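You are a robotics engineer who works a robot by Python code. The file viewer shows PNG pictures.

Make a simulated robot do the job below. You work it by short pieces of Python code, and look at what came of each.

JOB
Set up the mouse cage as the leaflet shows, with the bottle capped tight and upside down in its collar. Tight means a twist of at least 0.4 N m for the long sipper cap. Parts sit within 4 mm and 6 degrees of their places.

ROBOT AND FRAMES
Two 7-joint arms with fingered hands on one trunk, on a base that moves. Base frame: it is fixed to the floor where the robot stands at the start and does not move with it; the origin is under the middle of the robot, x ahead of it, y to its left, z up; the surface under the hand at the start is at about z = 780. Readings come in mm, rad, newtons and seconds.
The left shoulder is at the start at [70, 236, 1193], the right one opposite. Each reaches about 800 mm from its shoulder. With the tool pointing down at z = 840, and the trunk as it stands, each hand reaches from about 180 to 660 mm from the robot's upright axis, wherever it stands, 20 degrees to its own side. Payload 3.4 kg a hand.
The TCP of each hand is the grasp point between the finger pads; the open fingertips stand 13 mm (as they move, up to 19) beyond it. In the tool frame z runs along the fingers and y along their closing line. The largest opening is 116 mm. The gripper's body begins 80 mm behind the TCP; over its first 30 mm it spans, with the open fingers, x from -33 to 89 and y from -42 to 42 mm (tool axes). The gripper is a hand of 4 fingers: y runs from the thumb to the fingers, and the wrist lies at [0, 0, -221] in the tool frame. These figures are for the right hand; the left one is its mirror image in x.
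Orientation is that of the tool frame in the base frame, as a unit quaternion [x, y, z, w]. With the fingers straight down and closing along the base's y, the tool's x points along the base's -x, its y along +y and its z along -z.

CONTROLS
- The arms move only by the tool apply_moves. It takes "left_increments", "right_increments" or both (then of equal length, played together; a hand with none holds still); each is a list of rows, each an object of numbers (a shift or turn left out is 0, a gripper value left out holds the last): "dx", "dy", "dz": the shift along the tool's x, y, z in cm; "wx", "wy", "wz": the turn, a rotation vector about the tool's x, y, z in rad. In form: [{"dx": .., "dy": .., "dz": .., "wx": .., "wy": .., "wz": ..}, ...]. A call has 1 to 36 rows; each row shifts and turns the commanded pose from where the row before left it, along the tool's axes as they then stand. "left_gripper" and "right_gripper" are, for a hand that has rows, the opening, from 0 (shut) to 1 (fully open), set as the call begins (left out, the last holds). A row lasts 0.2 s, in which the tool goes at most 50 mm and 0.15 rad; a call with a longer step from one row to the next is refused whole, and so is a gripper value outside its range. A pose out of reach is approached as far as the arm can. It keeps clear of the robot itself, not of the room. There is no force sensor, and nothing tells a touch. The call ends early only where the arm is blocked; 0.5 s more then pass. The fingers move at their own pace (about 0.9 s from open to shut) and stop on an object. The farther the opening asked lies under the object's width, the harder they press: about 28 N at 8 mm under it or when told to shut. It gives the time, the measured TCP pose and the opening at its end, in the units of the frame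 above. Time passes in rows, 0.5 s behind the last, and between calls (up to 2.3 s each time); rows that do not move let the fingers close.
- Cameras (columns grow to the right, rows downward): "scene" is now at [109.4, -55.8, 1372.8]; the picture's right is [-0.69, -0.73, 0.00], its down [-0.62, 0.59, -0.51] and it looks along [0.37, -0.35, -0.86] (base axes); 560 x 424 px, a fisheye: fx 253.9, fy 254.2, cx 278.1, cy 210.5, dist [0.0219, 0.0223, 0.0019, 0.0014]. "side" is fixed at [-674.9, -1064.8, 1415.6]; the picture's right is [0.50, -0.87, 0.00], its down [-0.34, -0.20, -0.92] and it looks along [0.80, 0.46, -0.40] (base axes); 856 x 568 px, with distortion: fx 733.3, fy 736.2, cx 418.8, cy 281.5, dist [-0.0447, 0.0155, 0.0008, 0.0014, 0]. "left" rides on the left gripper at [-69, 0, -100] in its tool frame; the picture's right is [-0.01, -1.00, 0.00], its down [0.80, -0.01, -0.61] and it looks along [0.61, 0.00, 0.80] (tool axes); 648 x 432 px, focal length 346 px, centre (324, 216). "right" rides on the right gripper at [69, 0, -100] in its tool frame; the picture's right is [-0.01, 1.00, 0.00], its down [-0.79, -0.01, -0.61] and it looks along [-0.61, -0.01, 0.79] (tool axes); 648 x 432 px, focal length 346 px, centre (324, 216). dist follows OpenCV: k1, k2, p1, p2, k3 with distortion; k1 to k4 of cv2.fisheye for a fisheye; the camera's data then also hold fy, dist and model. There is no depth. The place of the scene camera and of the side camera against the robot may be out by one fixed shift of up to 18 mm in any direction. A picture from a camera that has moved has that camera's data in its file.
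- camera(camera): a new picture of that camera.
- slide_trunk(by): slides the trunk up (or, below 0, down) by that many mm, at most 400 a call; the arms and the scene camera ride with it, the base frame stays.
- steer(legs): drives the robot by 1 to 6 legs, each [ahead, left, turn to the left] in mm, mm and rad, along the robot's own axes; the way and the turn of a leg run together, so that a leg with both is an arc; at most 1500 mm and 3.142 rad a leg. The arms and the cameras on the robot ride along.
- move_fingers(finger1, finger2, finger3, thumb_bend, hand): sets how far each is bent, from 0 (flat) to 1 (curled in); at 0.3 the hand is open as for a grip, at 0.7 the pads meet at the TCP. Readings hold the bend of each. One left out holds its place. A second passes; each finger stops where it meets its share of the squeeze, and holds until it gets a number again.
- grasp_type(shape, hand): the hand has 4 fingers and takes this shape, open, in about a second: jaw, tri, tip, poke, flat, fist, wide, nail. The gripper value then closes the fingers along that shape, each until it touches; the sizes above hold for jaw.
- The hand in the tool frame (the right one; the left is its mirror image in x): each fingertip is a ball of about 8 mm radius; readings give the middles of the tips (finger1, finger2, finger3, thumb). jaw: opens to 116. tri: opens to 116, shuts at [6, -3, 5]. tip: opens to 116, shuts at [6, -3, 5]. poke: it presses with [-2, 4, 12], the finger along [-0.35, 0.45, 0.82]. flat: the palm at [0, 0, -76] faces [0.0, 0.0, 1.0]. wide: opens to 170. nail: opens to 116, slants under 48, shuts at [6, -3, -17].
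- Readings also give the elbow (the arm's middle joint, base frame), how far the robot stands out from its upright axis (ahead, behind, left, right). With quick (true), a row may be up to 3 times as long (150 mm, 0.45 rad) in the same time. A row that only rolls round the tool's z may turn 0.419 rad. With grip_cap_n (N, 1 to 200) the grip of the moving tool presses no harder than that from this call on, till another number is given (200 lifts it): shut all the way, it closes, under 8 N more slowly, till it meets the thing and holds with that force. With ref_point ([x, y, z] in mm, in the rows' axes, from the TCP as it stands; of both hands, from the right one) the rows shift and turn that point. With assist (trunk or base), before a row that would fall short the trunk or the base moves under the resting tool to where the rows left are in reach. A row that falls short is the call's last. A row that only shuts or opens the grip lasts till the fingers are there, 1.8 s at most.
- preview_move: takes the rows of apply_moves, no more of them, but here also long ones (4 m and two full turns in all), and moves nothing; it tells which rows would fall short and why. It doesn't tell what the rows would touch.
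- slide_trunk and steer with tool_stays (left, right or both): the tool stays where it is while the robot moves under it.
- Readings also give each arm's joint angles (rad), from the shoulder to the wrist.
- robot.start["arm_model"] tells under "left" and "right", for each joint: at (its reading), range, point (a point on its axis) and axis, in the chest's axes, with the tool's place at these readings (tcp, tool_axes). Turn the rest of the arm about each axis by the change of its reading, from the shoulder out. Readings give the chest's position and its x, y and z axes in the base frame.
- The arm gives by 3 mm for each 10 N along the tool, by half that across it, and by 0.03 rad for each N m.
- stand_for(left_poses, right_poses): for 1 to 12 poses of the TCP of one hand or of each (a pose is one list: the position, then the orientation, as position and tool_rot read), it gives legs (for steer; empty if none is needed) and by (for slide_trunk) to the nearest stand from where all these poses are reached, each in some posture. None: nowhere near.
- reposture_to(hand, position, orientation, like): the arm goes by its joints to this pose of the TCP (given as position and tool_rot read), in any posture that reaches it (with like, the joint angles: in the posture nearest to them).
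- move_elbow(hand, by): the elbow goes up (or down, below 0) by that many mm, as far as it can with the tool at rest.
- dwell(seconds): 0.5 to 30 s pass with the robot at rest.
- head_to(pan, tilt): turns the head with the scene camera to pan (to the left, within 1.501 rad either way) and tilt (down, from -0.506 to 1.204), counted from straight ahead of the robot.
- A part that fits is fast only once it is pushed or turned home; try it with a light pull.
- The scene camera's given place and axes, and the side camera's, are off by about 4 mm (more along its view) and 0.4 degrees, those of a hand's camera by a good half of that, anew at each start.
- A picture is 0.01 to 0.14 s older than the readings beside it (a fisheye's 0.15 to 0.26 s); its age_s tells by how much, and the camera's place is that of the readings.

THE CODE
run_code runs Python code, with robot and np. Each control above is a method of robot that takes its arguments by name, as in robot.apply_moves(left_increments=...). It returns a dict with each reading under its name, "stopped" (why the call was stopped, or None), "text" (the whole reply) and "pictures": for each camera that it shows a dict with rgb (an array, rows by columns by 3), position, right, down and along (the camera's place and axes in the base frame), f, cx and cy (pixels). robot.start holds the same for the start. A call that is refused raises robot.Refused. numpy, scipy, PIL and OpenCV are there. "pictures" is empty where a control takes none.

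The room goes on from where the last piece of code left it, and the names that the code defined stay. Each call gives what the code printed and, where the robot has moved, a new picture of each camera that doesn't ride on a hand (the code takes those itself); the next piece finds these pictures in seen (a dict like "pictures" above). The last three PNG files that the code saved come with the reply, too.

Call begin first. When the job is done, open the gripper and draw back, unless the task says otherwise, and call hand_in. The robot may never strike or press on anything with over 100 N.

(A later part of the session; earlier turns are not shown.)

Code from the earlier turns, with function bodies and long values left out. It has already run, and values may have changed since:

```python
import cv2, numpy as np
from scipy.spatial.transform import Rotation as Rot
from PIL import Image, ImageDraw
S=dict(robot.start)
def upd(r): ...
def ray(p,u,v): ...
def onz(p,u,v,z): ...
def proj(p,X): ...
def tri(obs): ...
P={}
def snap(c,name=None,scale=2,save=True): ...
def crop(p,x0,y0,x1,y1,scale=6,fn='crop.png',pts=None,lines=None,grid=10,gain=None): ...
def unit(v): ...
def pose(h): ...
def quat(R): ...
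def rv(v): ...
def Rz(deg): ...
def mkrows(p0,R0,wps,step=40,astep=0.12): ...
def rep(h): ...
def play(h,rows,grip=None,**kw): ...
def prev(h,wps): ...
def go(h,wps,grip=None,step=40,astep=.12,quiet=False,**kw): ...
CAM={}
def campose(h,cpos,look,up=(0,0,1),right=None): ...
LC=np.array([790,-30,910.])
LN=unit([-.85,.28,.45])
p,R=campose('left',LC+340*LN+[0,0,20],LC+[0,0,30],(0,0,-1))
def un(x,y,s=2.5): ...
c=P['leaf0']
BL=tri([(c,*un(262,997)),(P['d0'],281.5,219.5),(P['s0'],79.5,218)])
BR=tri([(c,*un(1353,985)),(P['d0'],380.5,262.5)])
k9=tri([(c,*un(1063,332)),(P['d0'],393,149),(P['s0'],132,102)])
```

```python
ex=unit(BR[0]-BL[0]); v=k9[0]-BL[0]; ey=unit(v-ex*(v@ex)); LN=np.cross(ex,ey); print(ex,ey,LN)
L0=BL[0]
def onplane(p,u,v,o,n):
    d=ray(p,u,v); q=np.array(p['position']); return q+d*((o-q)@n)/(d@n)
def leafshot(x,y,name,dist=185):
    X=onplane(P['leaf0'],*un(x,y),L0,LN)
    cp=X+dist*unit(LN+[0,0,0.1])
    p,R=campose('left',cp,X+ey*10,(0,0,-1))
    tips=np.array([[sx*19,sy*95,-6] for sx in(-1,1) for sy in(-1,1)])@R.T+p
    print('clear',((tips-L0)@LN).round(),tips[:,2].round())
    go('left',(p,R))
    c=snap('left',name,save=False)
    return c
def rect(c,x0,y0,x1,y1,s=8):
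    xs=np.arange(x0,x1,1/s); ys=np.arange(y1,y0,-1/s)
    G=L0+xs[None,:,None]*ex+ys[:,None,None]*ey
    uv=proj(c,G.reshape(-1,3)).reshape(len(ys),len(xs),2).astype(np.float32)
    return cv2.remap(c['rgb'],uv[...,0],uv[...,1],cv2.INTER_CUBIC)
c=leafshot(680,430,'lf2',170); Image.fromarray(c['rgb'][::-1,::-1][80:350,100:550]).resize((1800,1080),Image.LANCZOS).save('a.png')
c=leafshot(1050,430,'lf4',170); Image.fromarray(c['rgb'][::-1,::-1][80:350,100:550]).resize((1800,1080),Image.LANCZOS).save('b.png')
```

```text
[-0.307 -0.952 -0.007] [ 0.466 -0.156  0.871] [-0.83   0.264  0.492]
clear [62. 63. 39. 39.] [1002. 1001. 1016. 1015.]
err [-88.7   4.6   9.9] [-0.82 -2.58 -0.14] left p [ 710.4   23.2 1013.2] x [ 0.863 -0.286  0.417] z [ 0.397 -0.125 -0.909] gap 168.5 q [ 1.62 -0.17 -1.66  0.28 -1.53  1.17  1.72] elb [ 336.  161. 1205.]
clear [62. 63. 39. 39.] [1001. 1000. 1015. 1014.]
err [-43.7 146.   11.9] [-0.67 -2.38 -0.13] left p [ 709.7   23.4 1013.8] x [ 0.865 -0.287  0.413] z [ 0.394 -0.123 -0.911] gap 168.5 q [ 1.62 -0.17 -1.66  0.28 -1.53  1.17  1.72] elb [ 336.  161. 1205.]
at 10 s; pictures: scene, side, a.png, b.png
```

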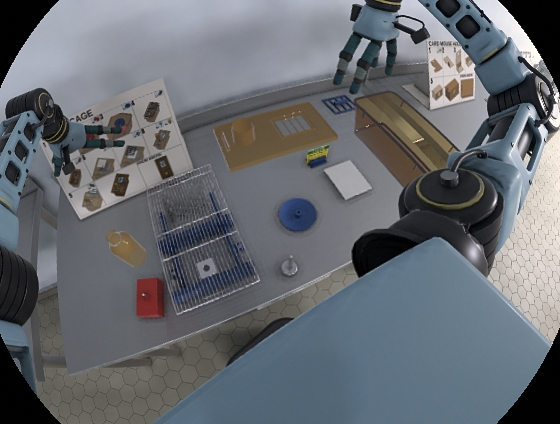

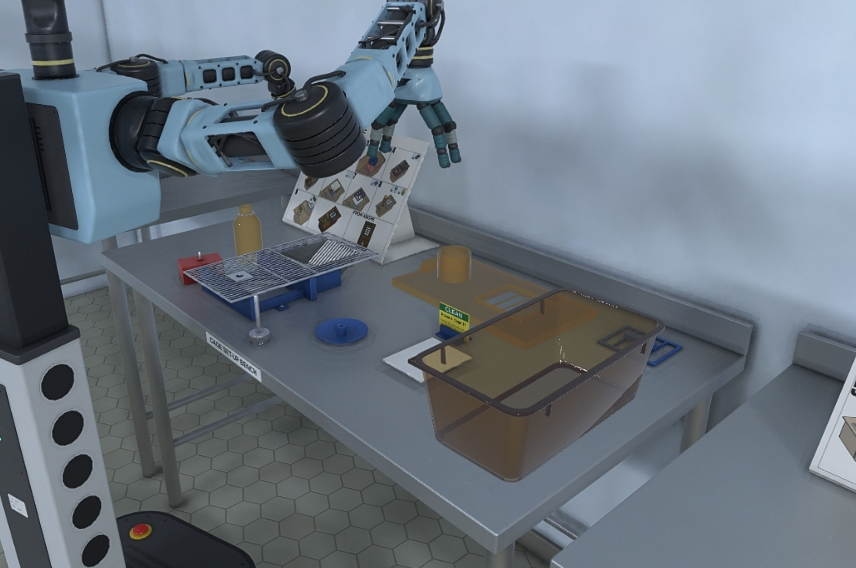

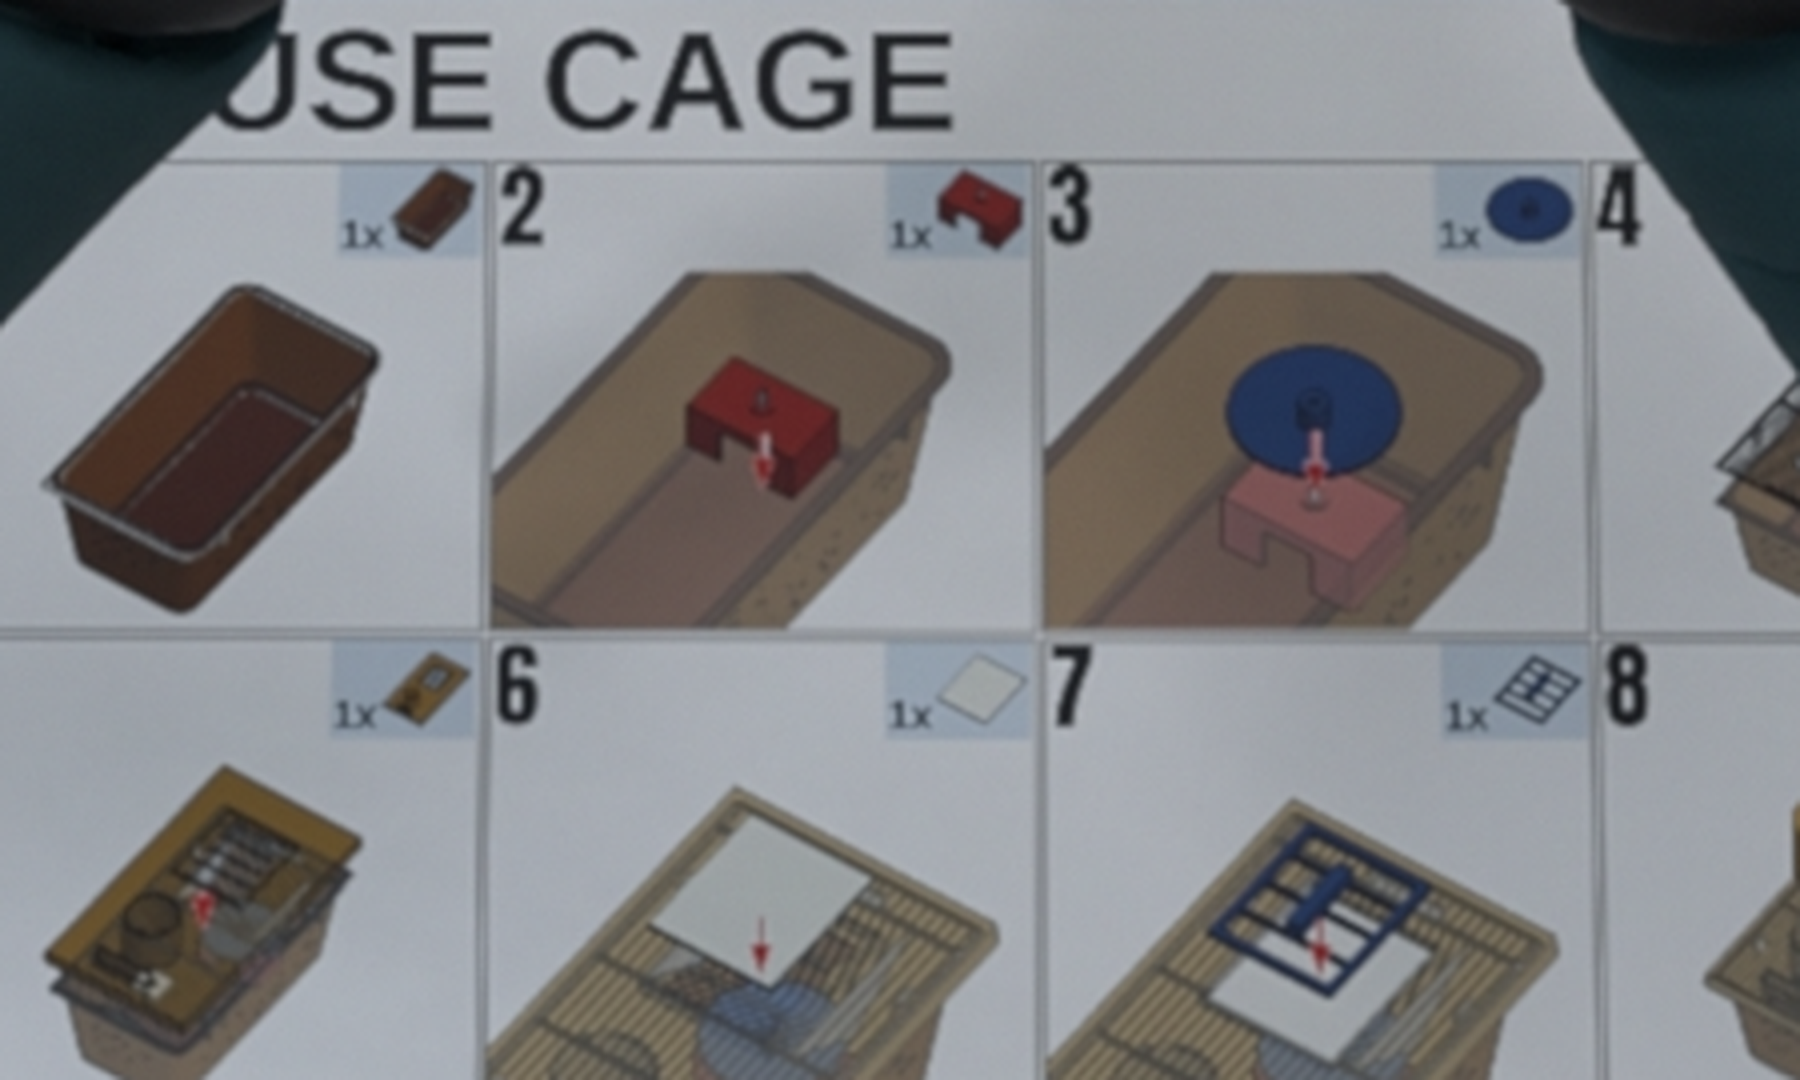

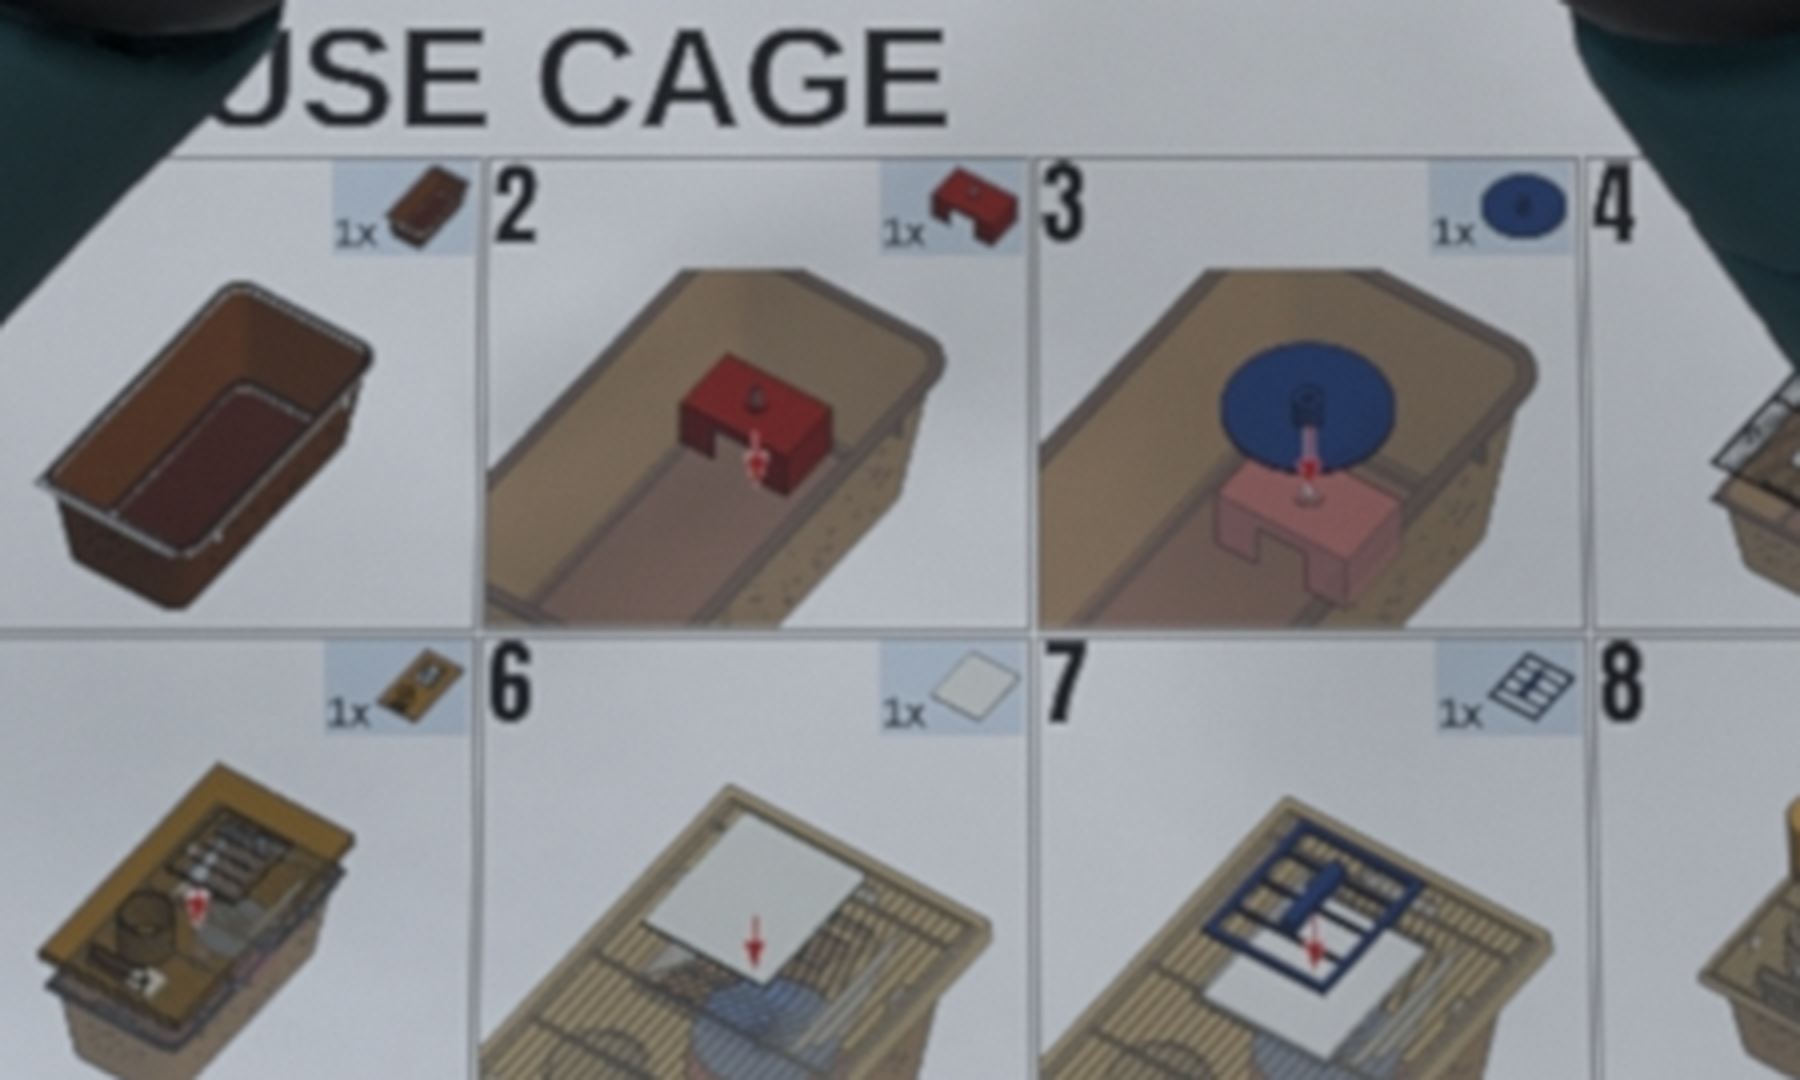

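```python
p,R=pose('left')
go('left',(np.array([480,100,1080.]),R))
r=upd(robot.steer(legs=[[0,0,-0.315],[110,0,0]])); print(r['text'])
```

```text
err [ 0.4  0.2 -1.9] [-0.21 -0.31  0.21] left p [ 480.4  100.2 1078.1] x [ 0.863 -0.282  0.418] z [ 0.399 -0.125 -0.908] gap 168.5 q [ 1.97  0.78 -1.72  2.06 -1.62  1.31  2.56] elb [ 268.  409. 1274.]
time: 15.3
left_position: [589.9, -90.2, 1078.1]
left_tool_rot: [0.928, -0.307, 0.204, 0.064]
left_finger_gap: 168.5
left_shape: wide
left_bend: [0.0, 0.0, 0.0, 0.04]
left_fingertips: [[-18.6, 93.8, -13.1], [19.1, 94.1, -13.3], [19.1, -94.0, -13.1], [-19.1, -92.6, -13.0]]
left_joint angles: [1.967, 0.784, -1.716, 2.058, -1.618, 1.318, 2.555]
left_elbow: [489.0, 268.6, 1273.0]
right_position: [263.4, -596.4, 1146.6]
right_tool_rot: [0.159, 0.987, 0.0, 0.0]
right_finger_gap: 115.8
right_shape: jaw
right_bend: [0.3, 0.3, 0.3, 0.3]
right_fingertips: [[19.1, 66.1, 5.3], [-18.2, 66.1, 5.0], [-18.7, -66.2, 4.9], [18.6, -65.4, 5.2]]
right_joint angles: [0.988, 1.751, -0.508, 1.834, 1.813, -2.011, -1.379]
right_elbow: [-1.4, -534.2, 1234.9]
trunk travel left (down, up): [-702.0, 238.0]
robot x, y, heading: [100.7, -36.2, -0.32]
stands out: [531.0, 263.0, 472.0, 568.0]
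chest position: [105.3, -36.3, 1195.3]
chest axes: [[0.9493, -0.3144, -0.0013], [0.3144, 0.9493, 0.001], [0.001, -0.0014, 1.0]]
head pan, tilt: [-0.756, 1.03]
at 15 s; pictures: scene, side
```

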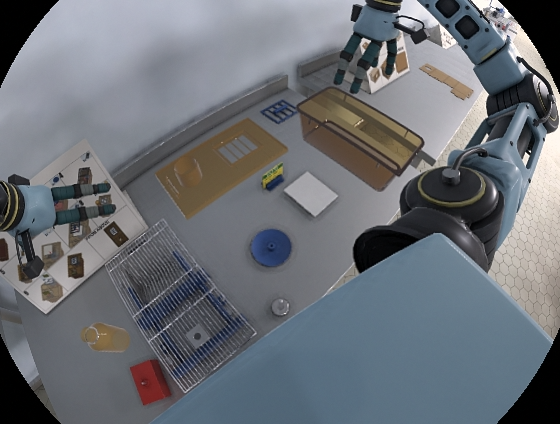

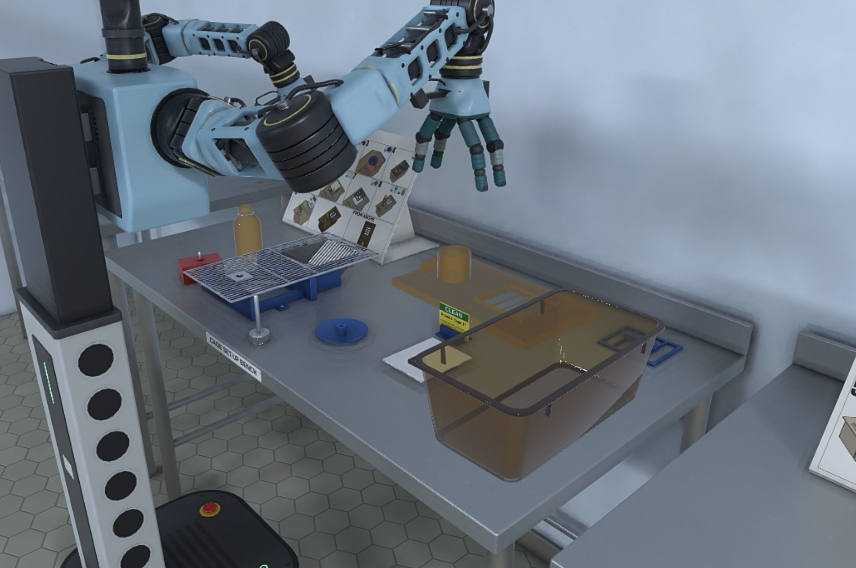

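```python
def leafshot(x,y,name,dist=185,upb=0.1):
    X=onplane(P['leaf0'],*un(x,y),L0,LN)
    cp=X+dist*unit(LN+[0,0,upb])
    p,R=campose('left',cp,X+ey*10,(0,0,-1))
    tips=np.array([[sx*19,sy*95,-13] for sx in(-1,1) for sy in(-1,1)])@R.T+p
    print('clear',((tips-L0)@LN-8).round(),tips[:,2].round(), 'leaf xy',((X-L0)@ex).round(),((X-L0)@ey).round())
    go('left',(p,R))
    c=snap('left',name,save=False)
    return c
c=leafshot(800,430,'lf23',165); Image.fromarray(c['rgb'][::-1,::-1][110:340,140:510]).resize((1850,1150),Image.LANCZOS).save('a.png')
c=leafshot(1150,530,'lf48',165); Image.fromarray(c['rgb'][::-1,::-1][60:390,140:510]).resize((1480,1320),Image.LANCZOS).save('b.png')
```

```text
clear [55. 56. 31. 32.] [1006. 1005. 1020. 1019.] leaf xy 206.0 220.0
err [ 0.7  0.6 -0.1] [ 0.1   0.22 -0.04] left p [ 789.   -27.8 1000.1] x [ 0.882 -0.29   0.371] z [ 0.354 -0.11  -0.929] gap 168.5 q [ 1.76  0.65 -1.82  1.31 -1.64  1.18  2.27] elb [ 508.  230. 1229.]
clear [55. 56. 31. 32.] [969. 968. 983. 982.] leaf xy 345.0 179.0
err [-0.1 -0.5 -0.5] [ 0.17 -0.04 -0.03] left p [ 726.5 -155.   963.3] x [ 0.88  -0.291  0.375] z [ 0.358 -0.109 -0.927] gap 168.5 q [ 1.69  0.34 -1.82  1.27 -1.73  1.18  2.57] elb [ 516.  145. 1221.]
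at 18 s; pictures: scene, side, a.png, b.png
```

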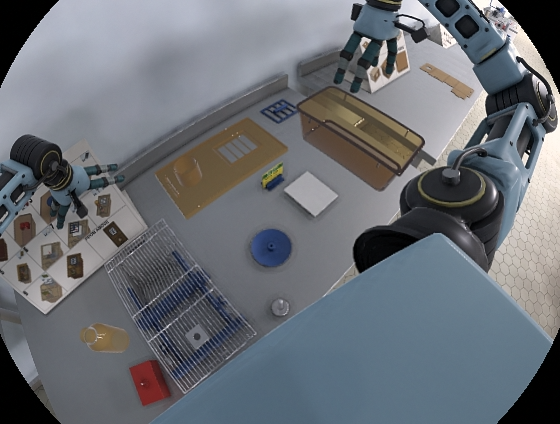

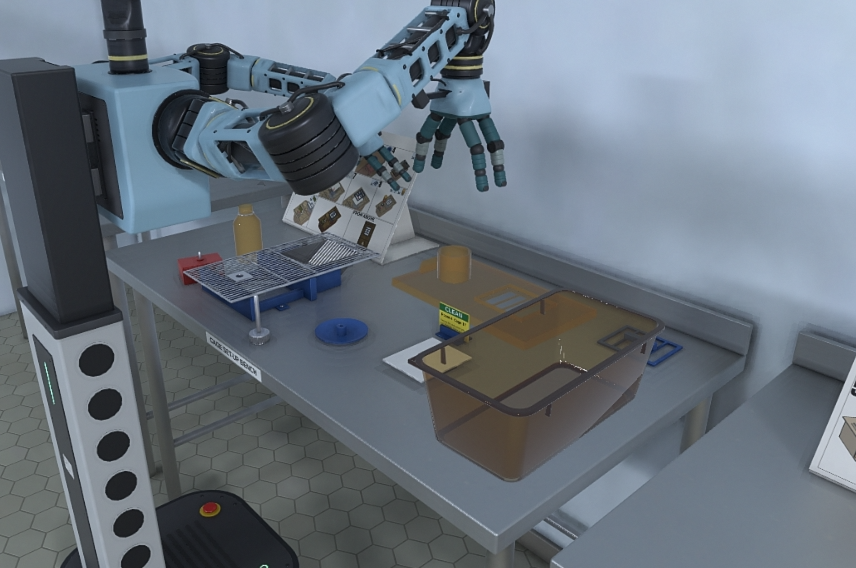

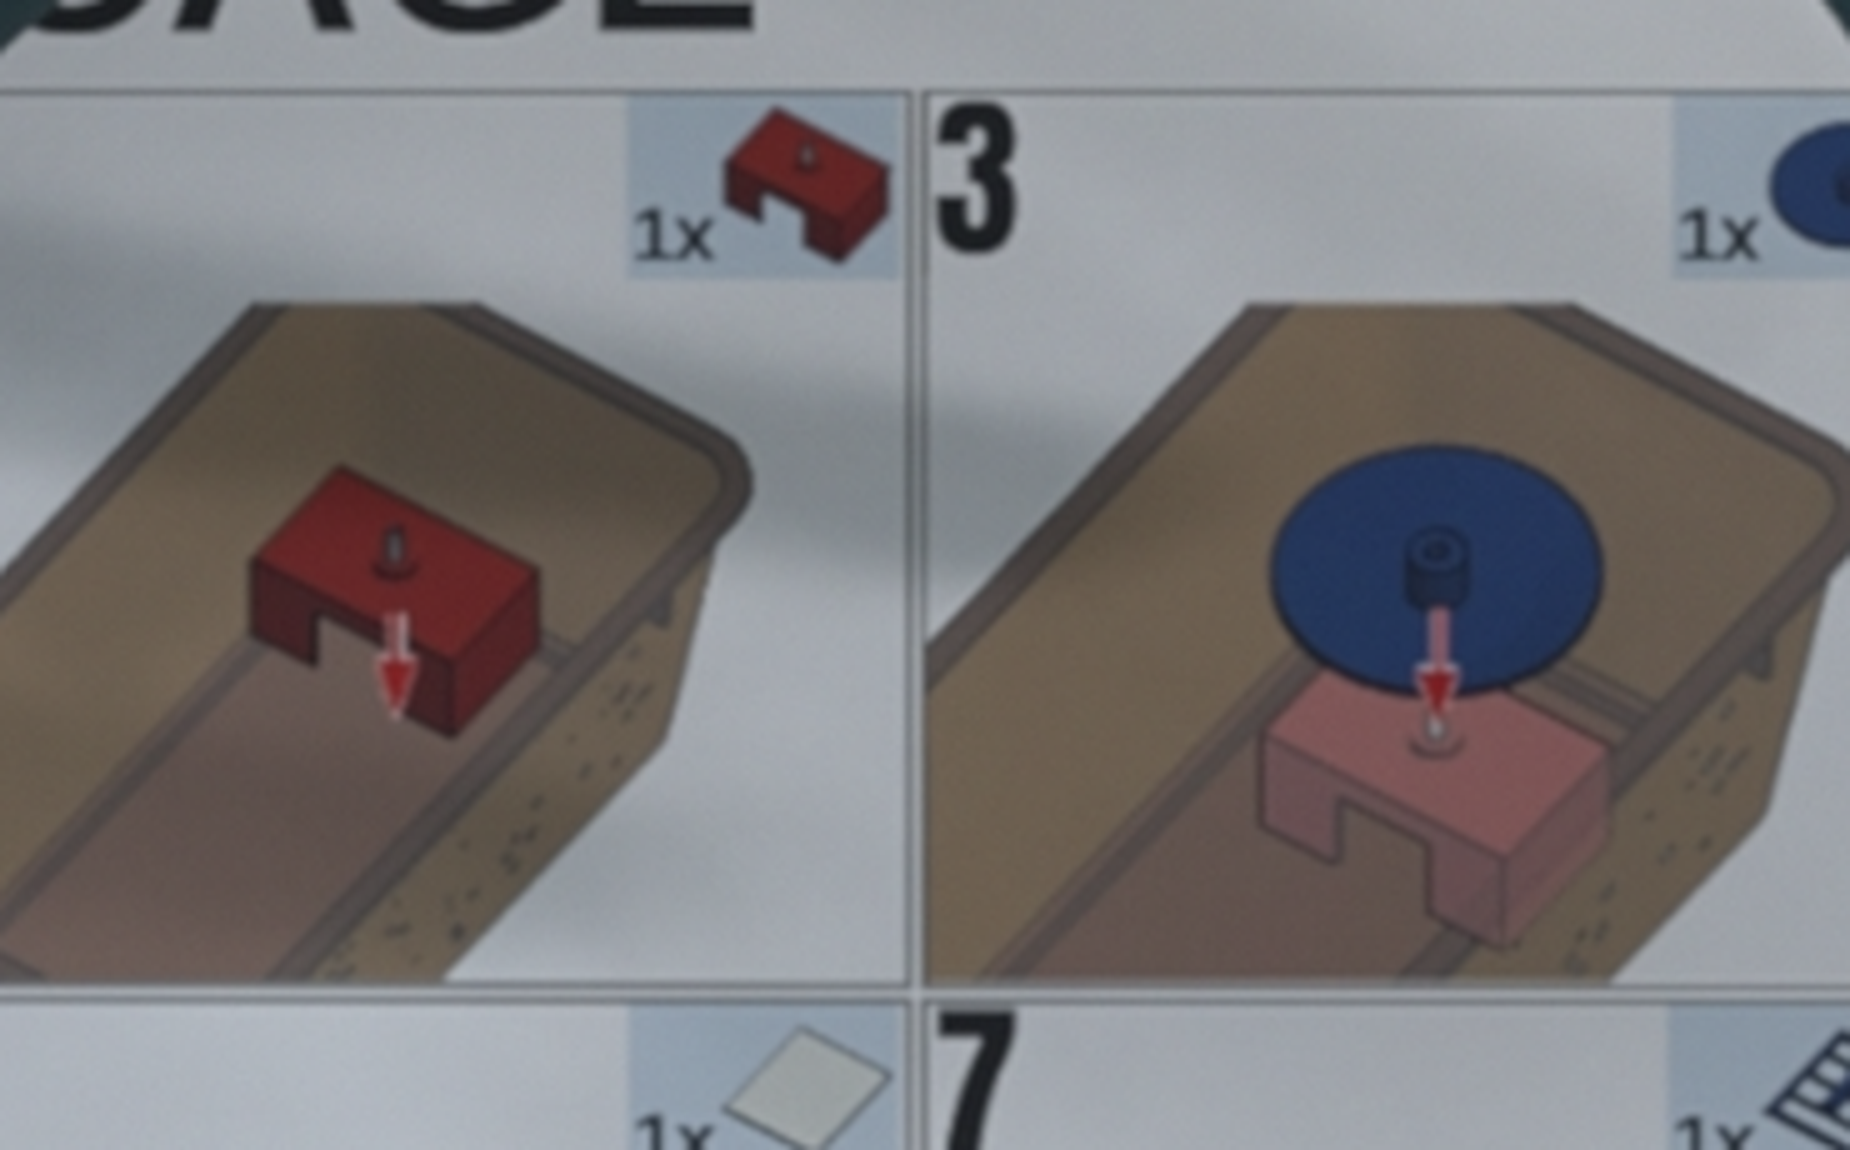

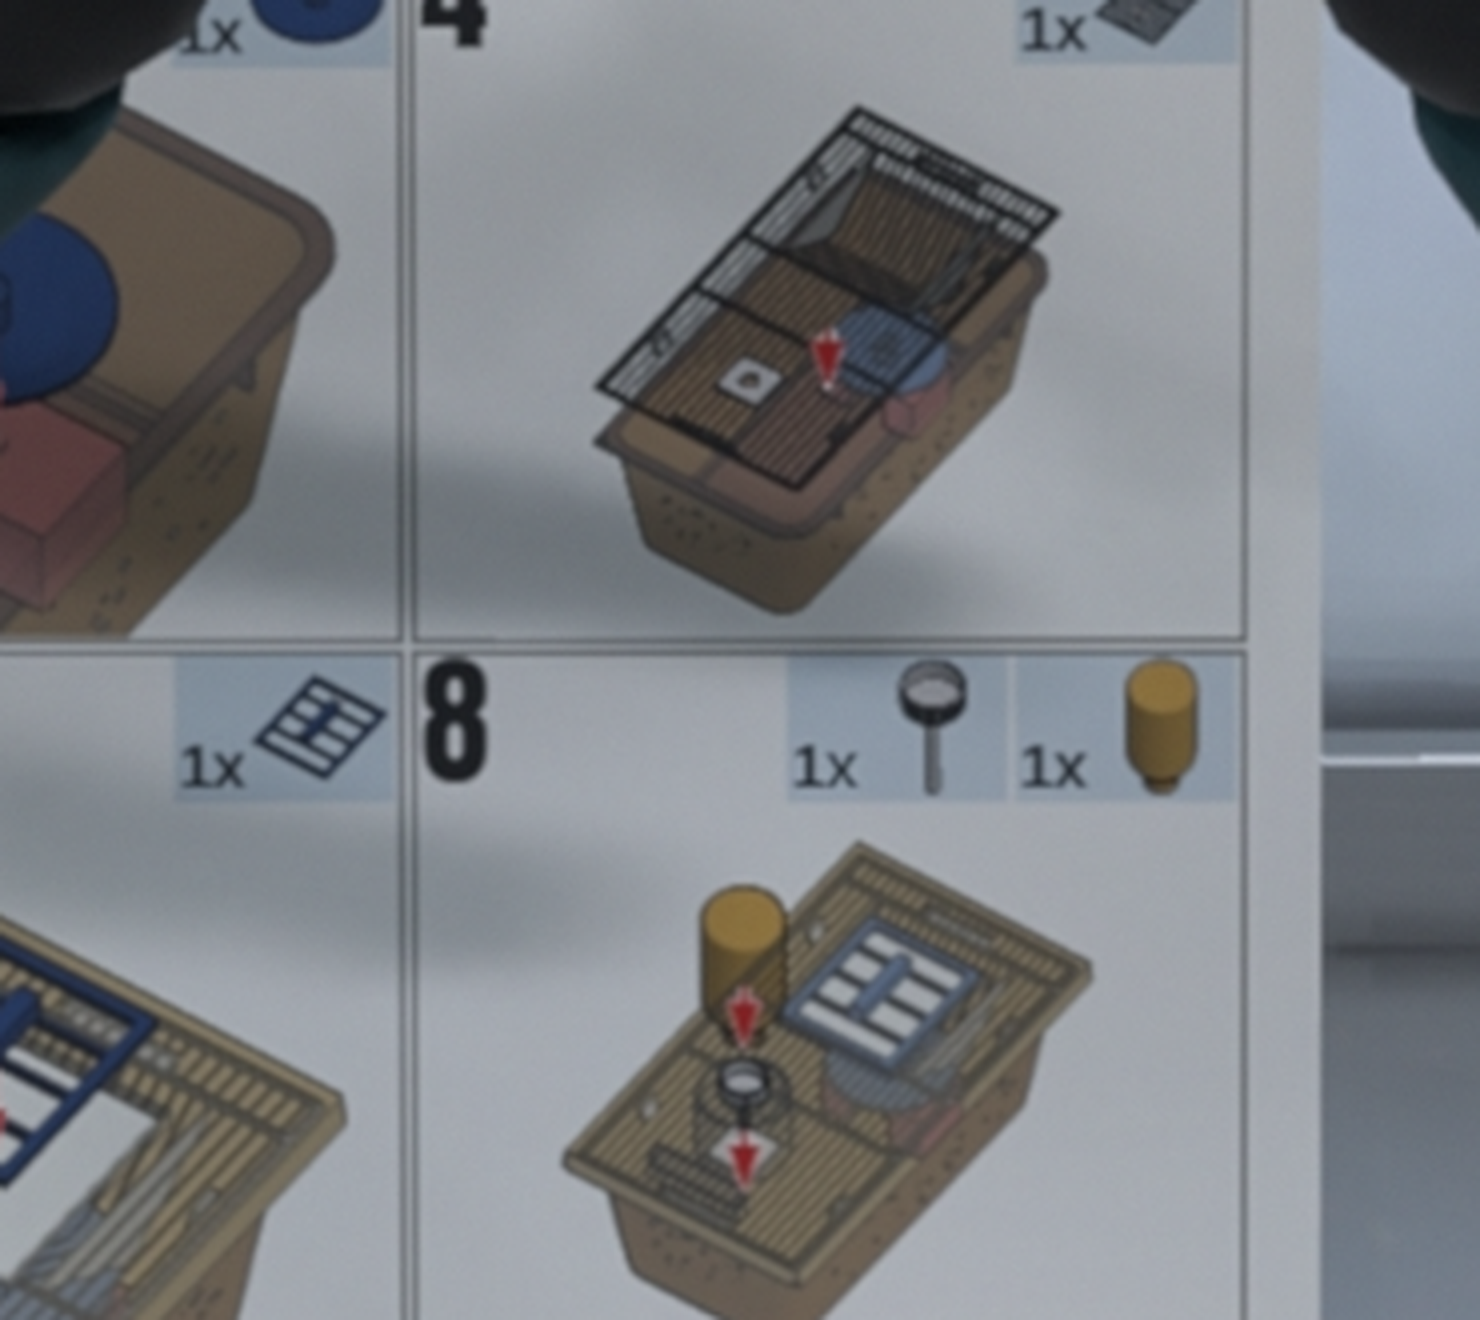

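```python
c=leafshot(950,830,'lfB',175,0.35); Image.fromarray(c['rgb'][::-1,::-1][110:340,80:560]).resize((1920,920),Image.LANCZOS).save('a.png')
p,R=pose('left'); go('left',(p+[0,0,40],R))
c=leafshot(500,740,'lf59',175,0.35); Image.fromarray(c['rgb'][::-1,::-1][50:380,150:520]).resize((1480,1320),Image.LANCZOS).save('b.png')
c=leafshot(480,480,'lf1',165,0.1); Image.fromarray(c['rgb'][::-1,::-1][90:400,170:520]).resize((1400,1240),Image.LANCZOS).save('c.png')
```

```text
clear [64. 65. 35. 36.] [884. 883. 892. 891.] leaf xy 263.0 63.0
err [ 0.2 -0.1  0.3] [-0.47 -0.3   0.03] left p [695.  -57.8 875.3] x [ 0.929 -0.303  0.214] z [ 0.203 -0.068 -0.977] gap 168.5 q [ 1.6   0.59 -1.93  1.48 -1.7   1.09  2.53] elb [ 516.  218. 1192.]
err [ 0.1  1.9 -0.4] [ 0.11 -0.02  0.01] left p [695.1 -55.9 914.9] x [ 0.929 -0.303  0.213] z [ 0.203 -0.066 -0.977] gap 168.5 q [ 1.67  0.62 -1.89  1.52 -1.66  1.17  2.51] elb [ 514.  222. 1208.]
clear [64. 65. 35. 36.] [916. 915. 924. 923.] leaf xy 89.0 98.0
err [ 0.6 -1.6  2.2] [ 0.05 -0.03 -0.04] left p [765.3 101.3 909. ] x [ 0.929 -0.306  0.207] z [ 0.198 -0.06  -0.978] gap 168.5 q [ 1.62  0.92 -1.87  1.37 -1.59  1.14  2.05] elb [ 483.  297. 1196.]
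clear [55. 56. 31. 32.] [ 989.  988. 1004. 1003.] leaf xy 78.0 200.0
err [ 0.5 -0.1 -2. ] [ 0.15  0.55 -0.05] left p [818.7  95.9 981.9] x [ 0.884 -0.291  0.366] z [ 0.349 -0.109 -0.931] gap 168.5 q [ 1.74  0.89 -1.84  1.29 -1.59  1.12  1.99] elb [ 486.  290. 1219.]
at 23 s; pictures: scene, side, a.png, b.png, c.png
```

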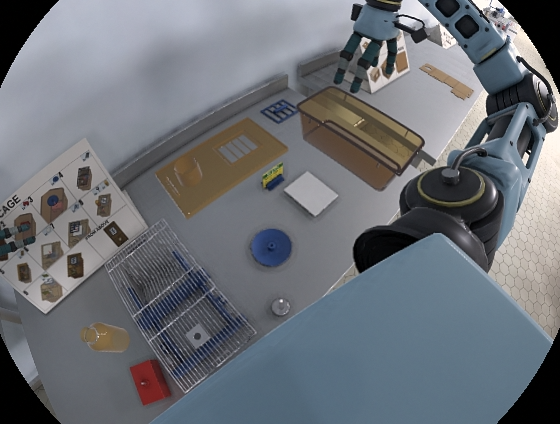

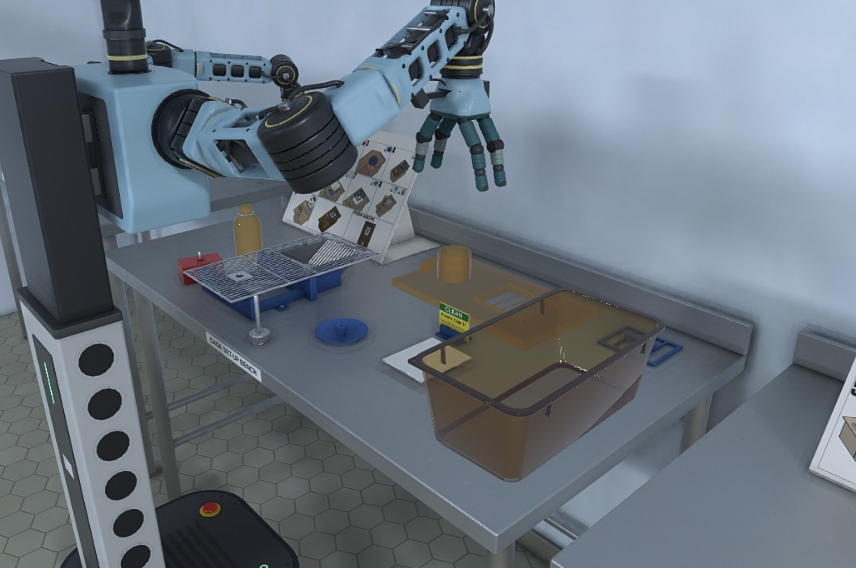

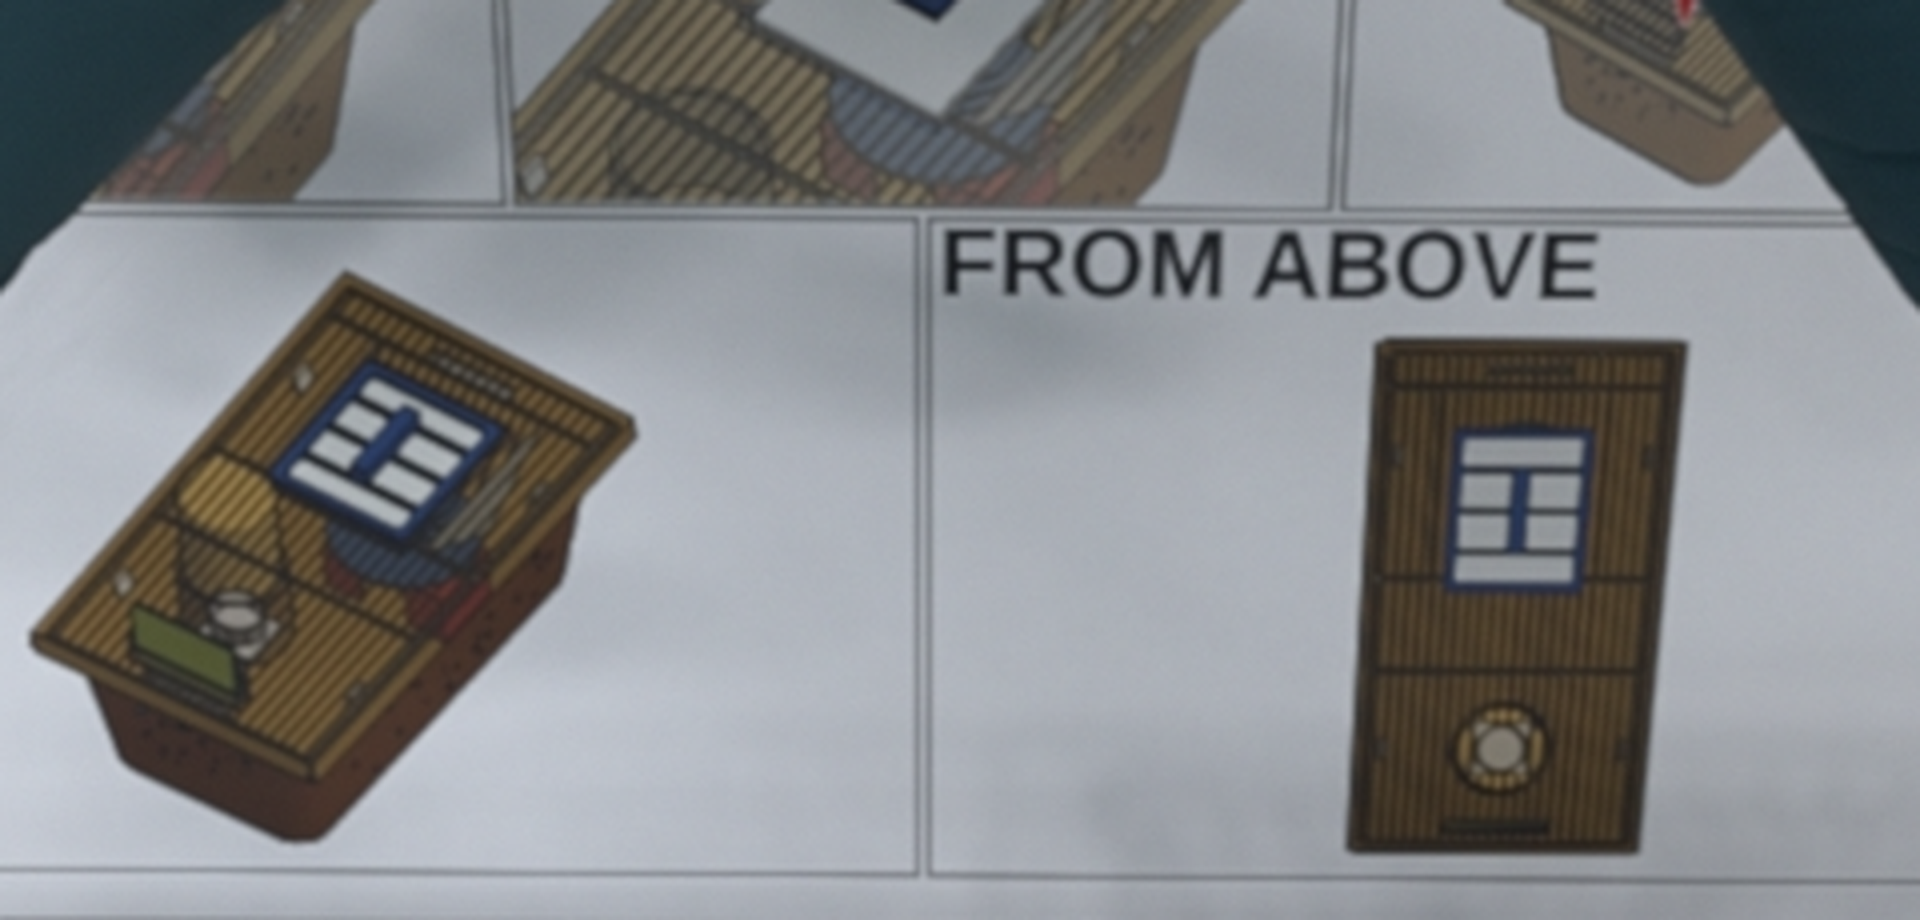

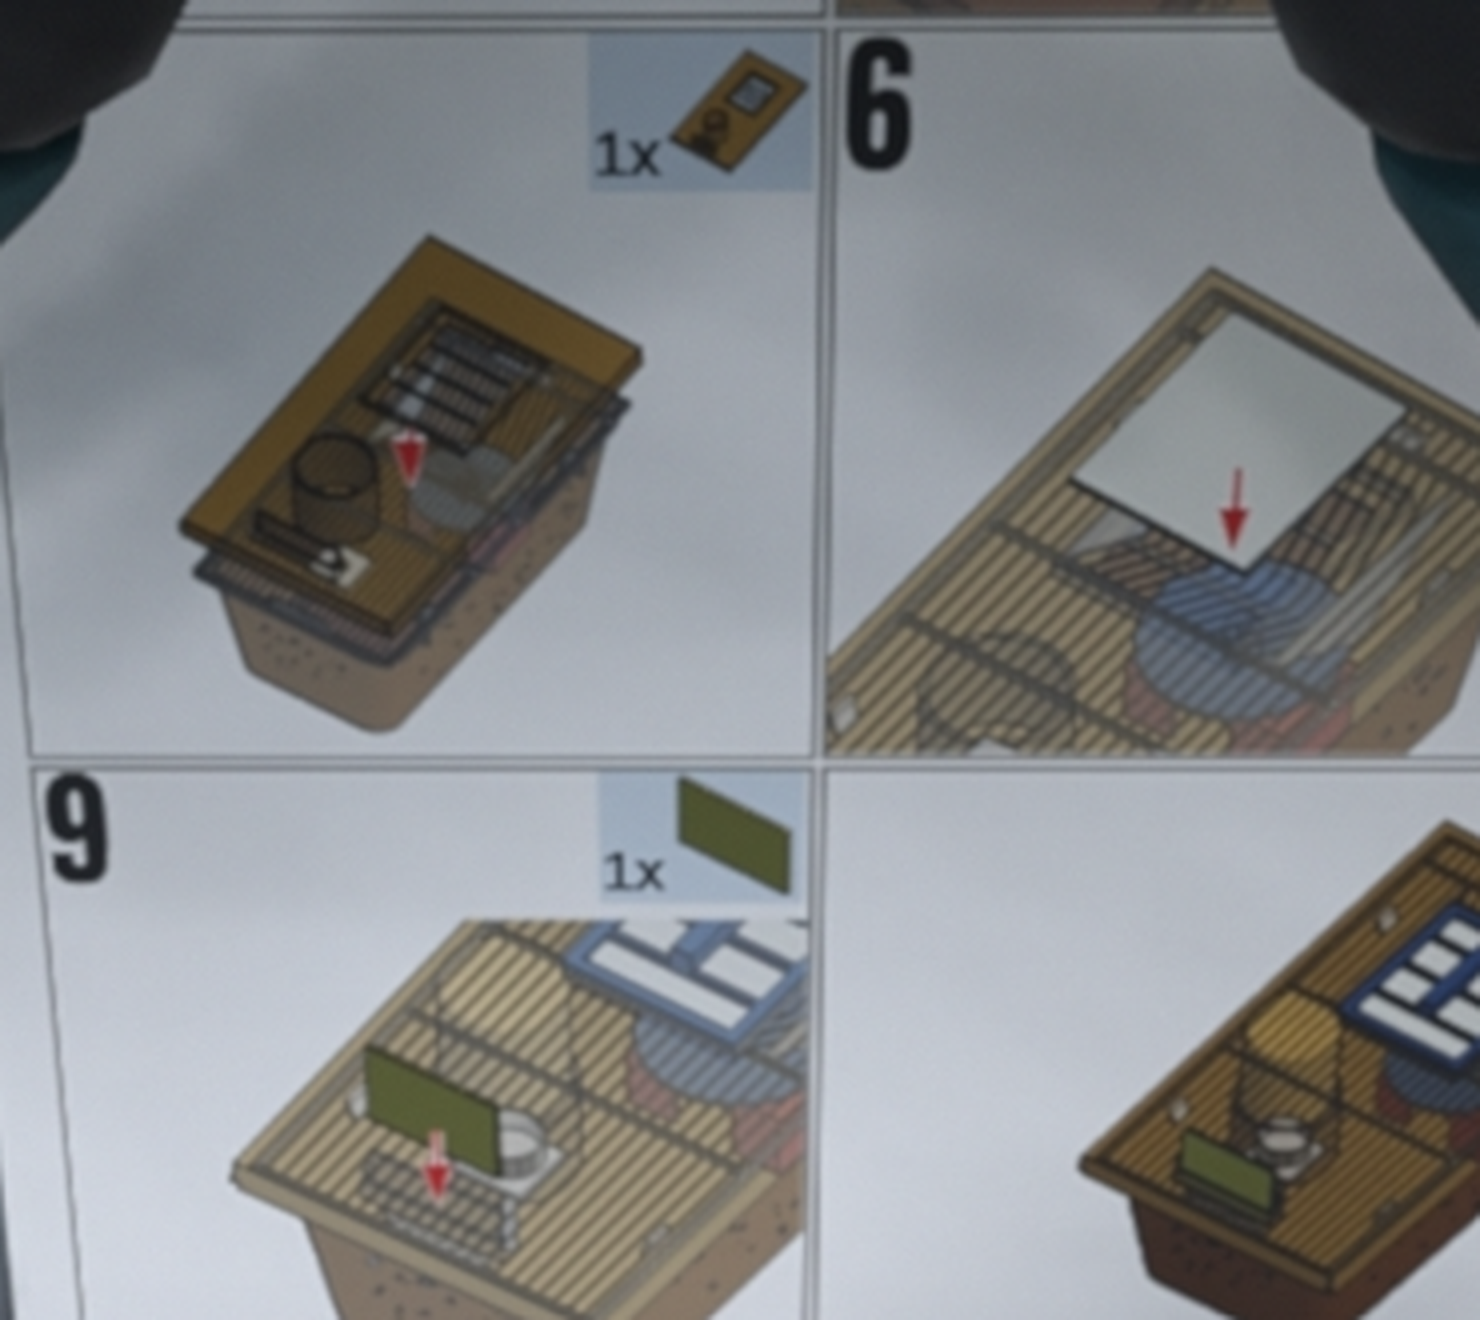

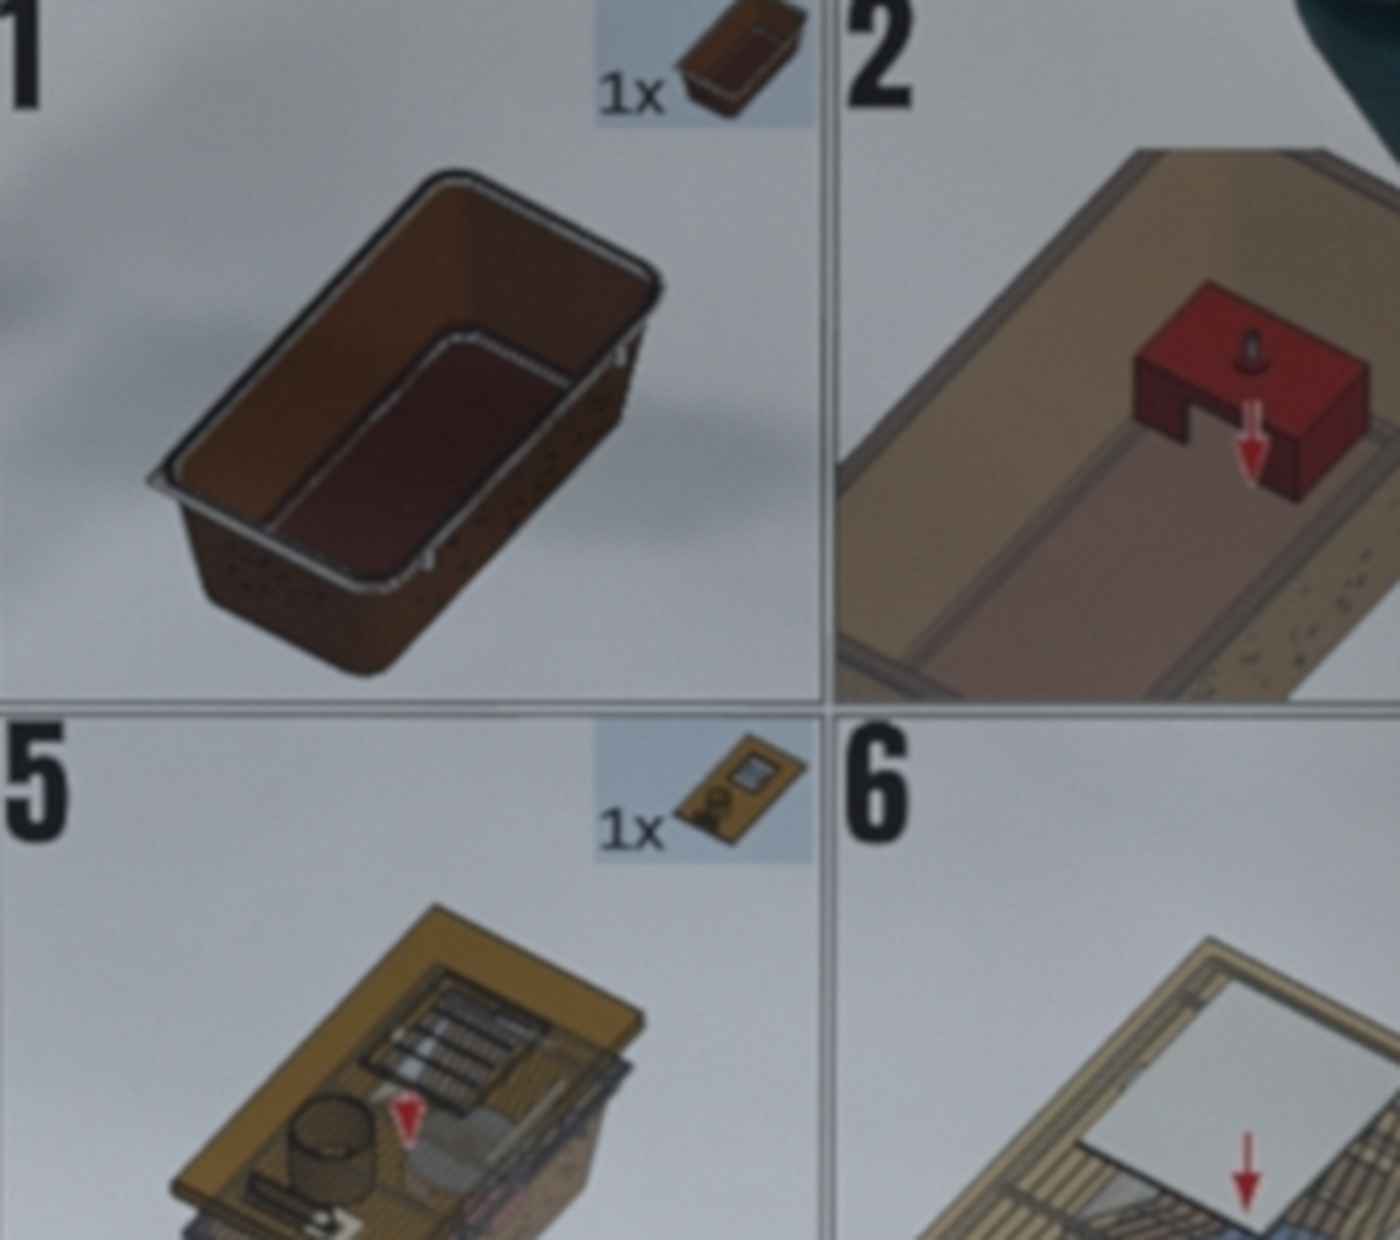

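```python
TH=-0.32
RT=rv([0,0,TH]); U=RT[:,0];V=RT[:,1];Z=np.array([0,0,1.])
def W(u,v,z): return RT@np.array([u,v,z],float)
def T(p): return np.array(p,float)@RT
def down(xdeg,tilt=0):
    # tool z down, tool x at xdeg from table's u; tilt about tool y
    R=RT@Rz(xdeg)@np.diag([1.,-1,-1]); return R@rv([0,np.radians(tilt),0])
def rep(h):
    p,R=pose(h)
    print(h,'T',T(p).round(1),'x',T(R[:,0]).round(3),'z',T(R[:,2]).round(3),'gap',S[h+'_finger_gap'],'q',np.round(S[h+'_joint angles'],2),'elb',T(S[h+'_elbow']).round())
def go(h,wps,grip=None,step=40,astep=.12,quiet=False,**kw):
    if not isinstance(wps,list): wps=[wps]
    p0,R0=pose(h); r=play(h,mkrows(p0,R0,wps,step,astep),grip,**kw)
    p,R=pose(h); pt=np.array(wps[-1][0]); Rt=[w[1] for w in wps if w[1] is not None]; Rt=Rt[-1] if Rt else R0
    if not quiet: print('err',T(p-pt).round(1),T(np.degrees(Rot.from_matrix(R@Rt.T).as_rotvec())).round(2),end=' '); rep(h)
    return r
def view(h,name,cam,look,up=None,fn=None,rot=True,scale=2,**kw):
    cp=W(*cam); lk=W(*look)
    p,R=campose(h,cp,lk,up=-U if up is None else up)
    go(h,(p,R),**kw)
    c=snap(h,name,save=False)
    if fn:
        a=c['rgb']; Image.fromarray(a).resize((648*scale,432*scale),Image.LANCZOS).save(fn)
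    return c
p,R=pose('left'); go('left',(p-100*U+[0,0,60],R))
view('left','a1',(370,215,1110),(400,215,780),fn='a.png')
view('left','a2',(400,50,1130),(440,50,780),fn='b.png')
view('left','a3',(300,60,1080),(480,100,780),fn='c.png')
```

```text
err [-1.3 -0.9  1. ] [-0.06 -0.47  0.1 ] left T [ 645.7  347.7 1042.9] x [0.928 0.004 0.373] z [ 0.373  0.005 -0.928] gap 168.5 q [ 1.91  1.24 -1.8   1.81 -1.66  1.32  2.16] elb [ 290.  485. 1225.]
err [ 0.2 -0.4 -1.7] [0.15 0.06 0.11] left T [376.  213.7 984.9] x [ 0.847 -0.005 -0.532] z [-0.532  0.003 -0.847] gap 168.5 q [ 1.81  1.1  -1.9   2.2  -1.06  1.68  2.64] elb [ 329.  467. 1221.]
err [0.7 0.7 0.6] [ 0.19  0.33 -0.33] left T [ 409.3   49.9 1007.3] x [ 0.856 -0.011 -0.516] z [-0.516  0.008 -0.857] gap 168.5 q [ 1.76  0.48 -1.76  1.87 -0.92  1.56  2.88] elb [ 430.  337. 1241.]
err [ 0.  -2.1 -1.5] [-0.19 -0.35  0.24] left T [358.4  71.5 970.5] x [ 0.994  0.011 -0.108] z [-0.108  0.13  -0.986] gap 168.5 q [ 2.53  0.15 -2.26  2.35 -0.79  0.84  3.01] elb [ 351.  257. 1409.]
at 30 s; pictures: scene, side, a.png, b.png, c.png
```

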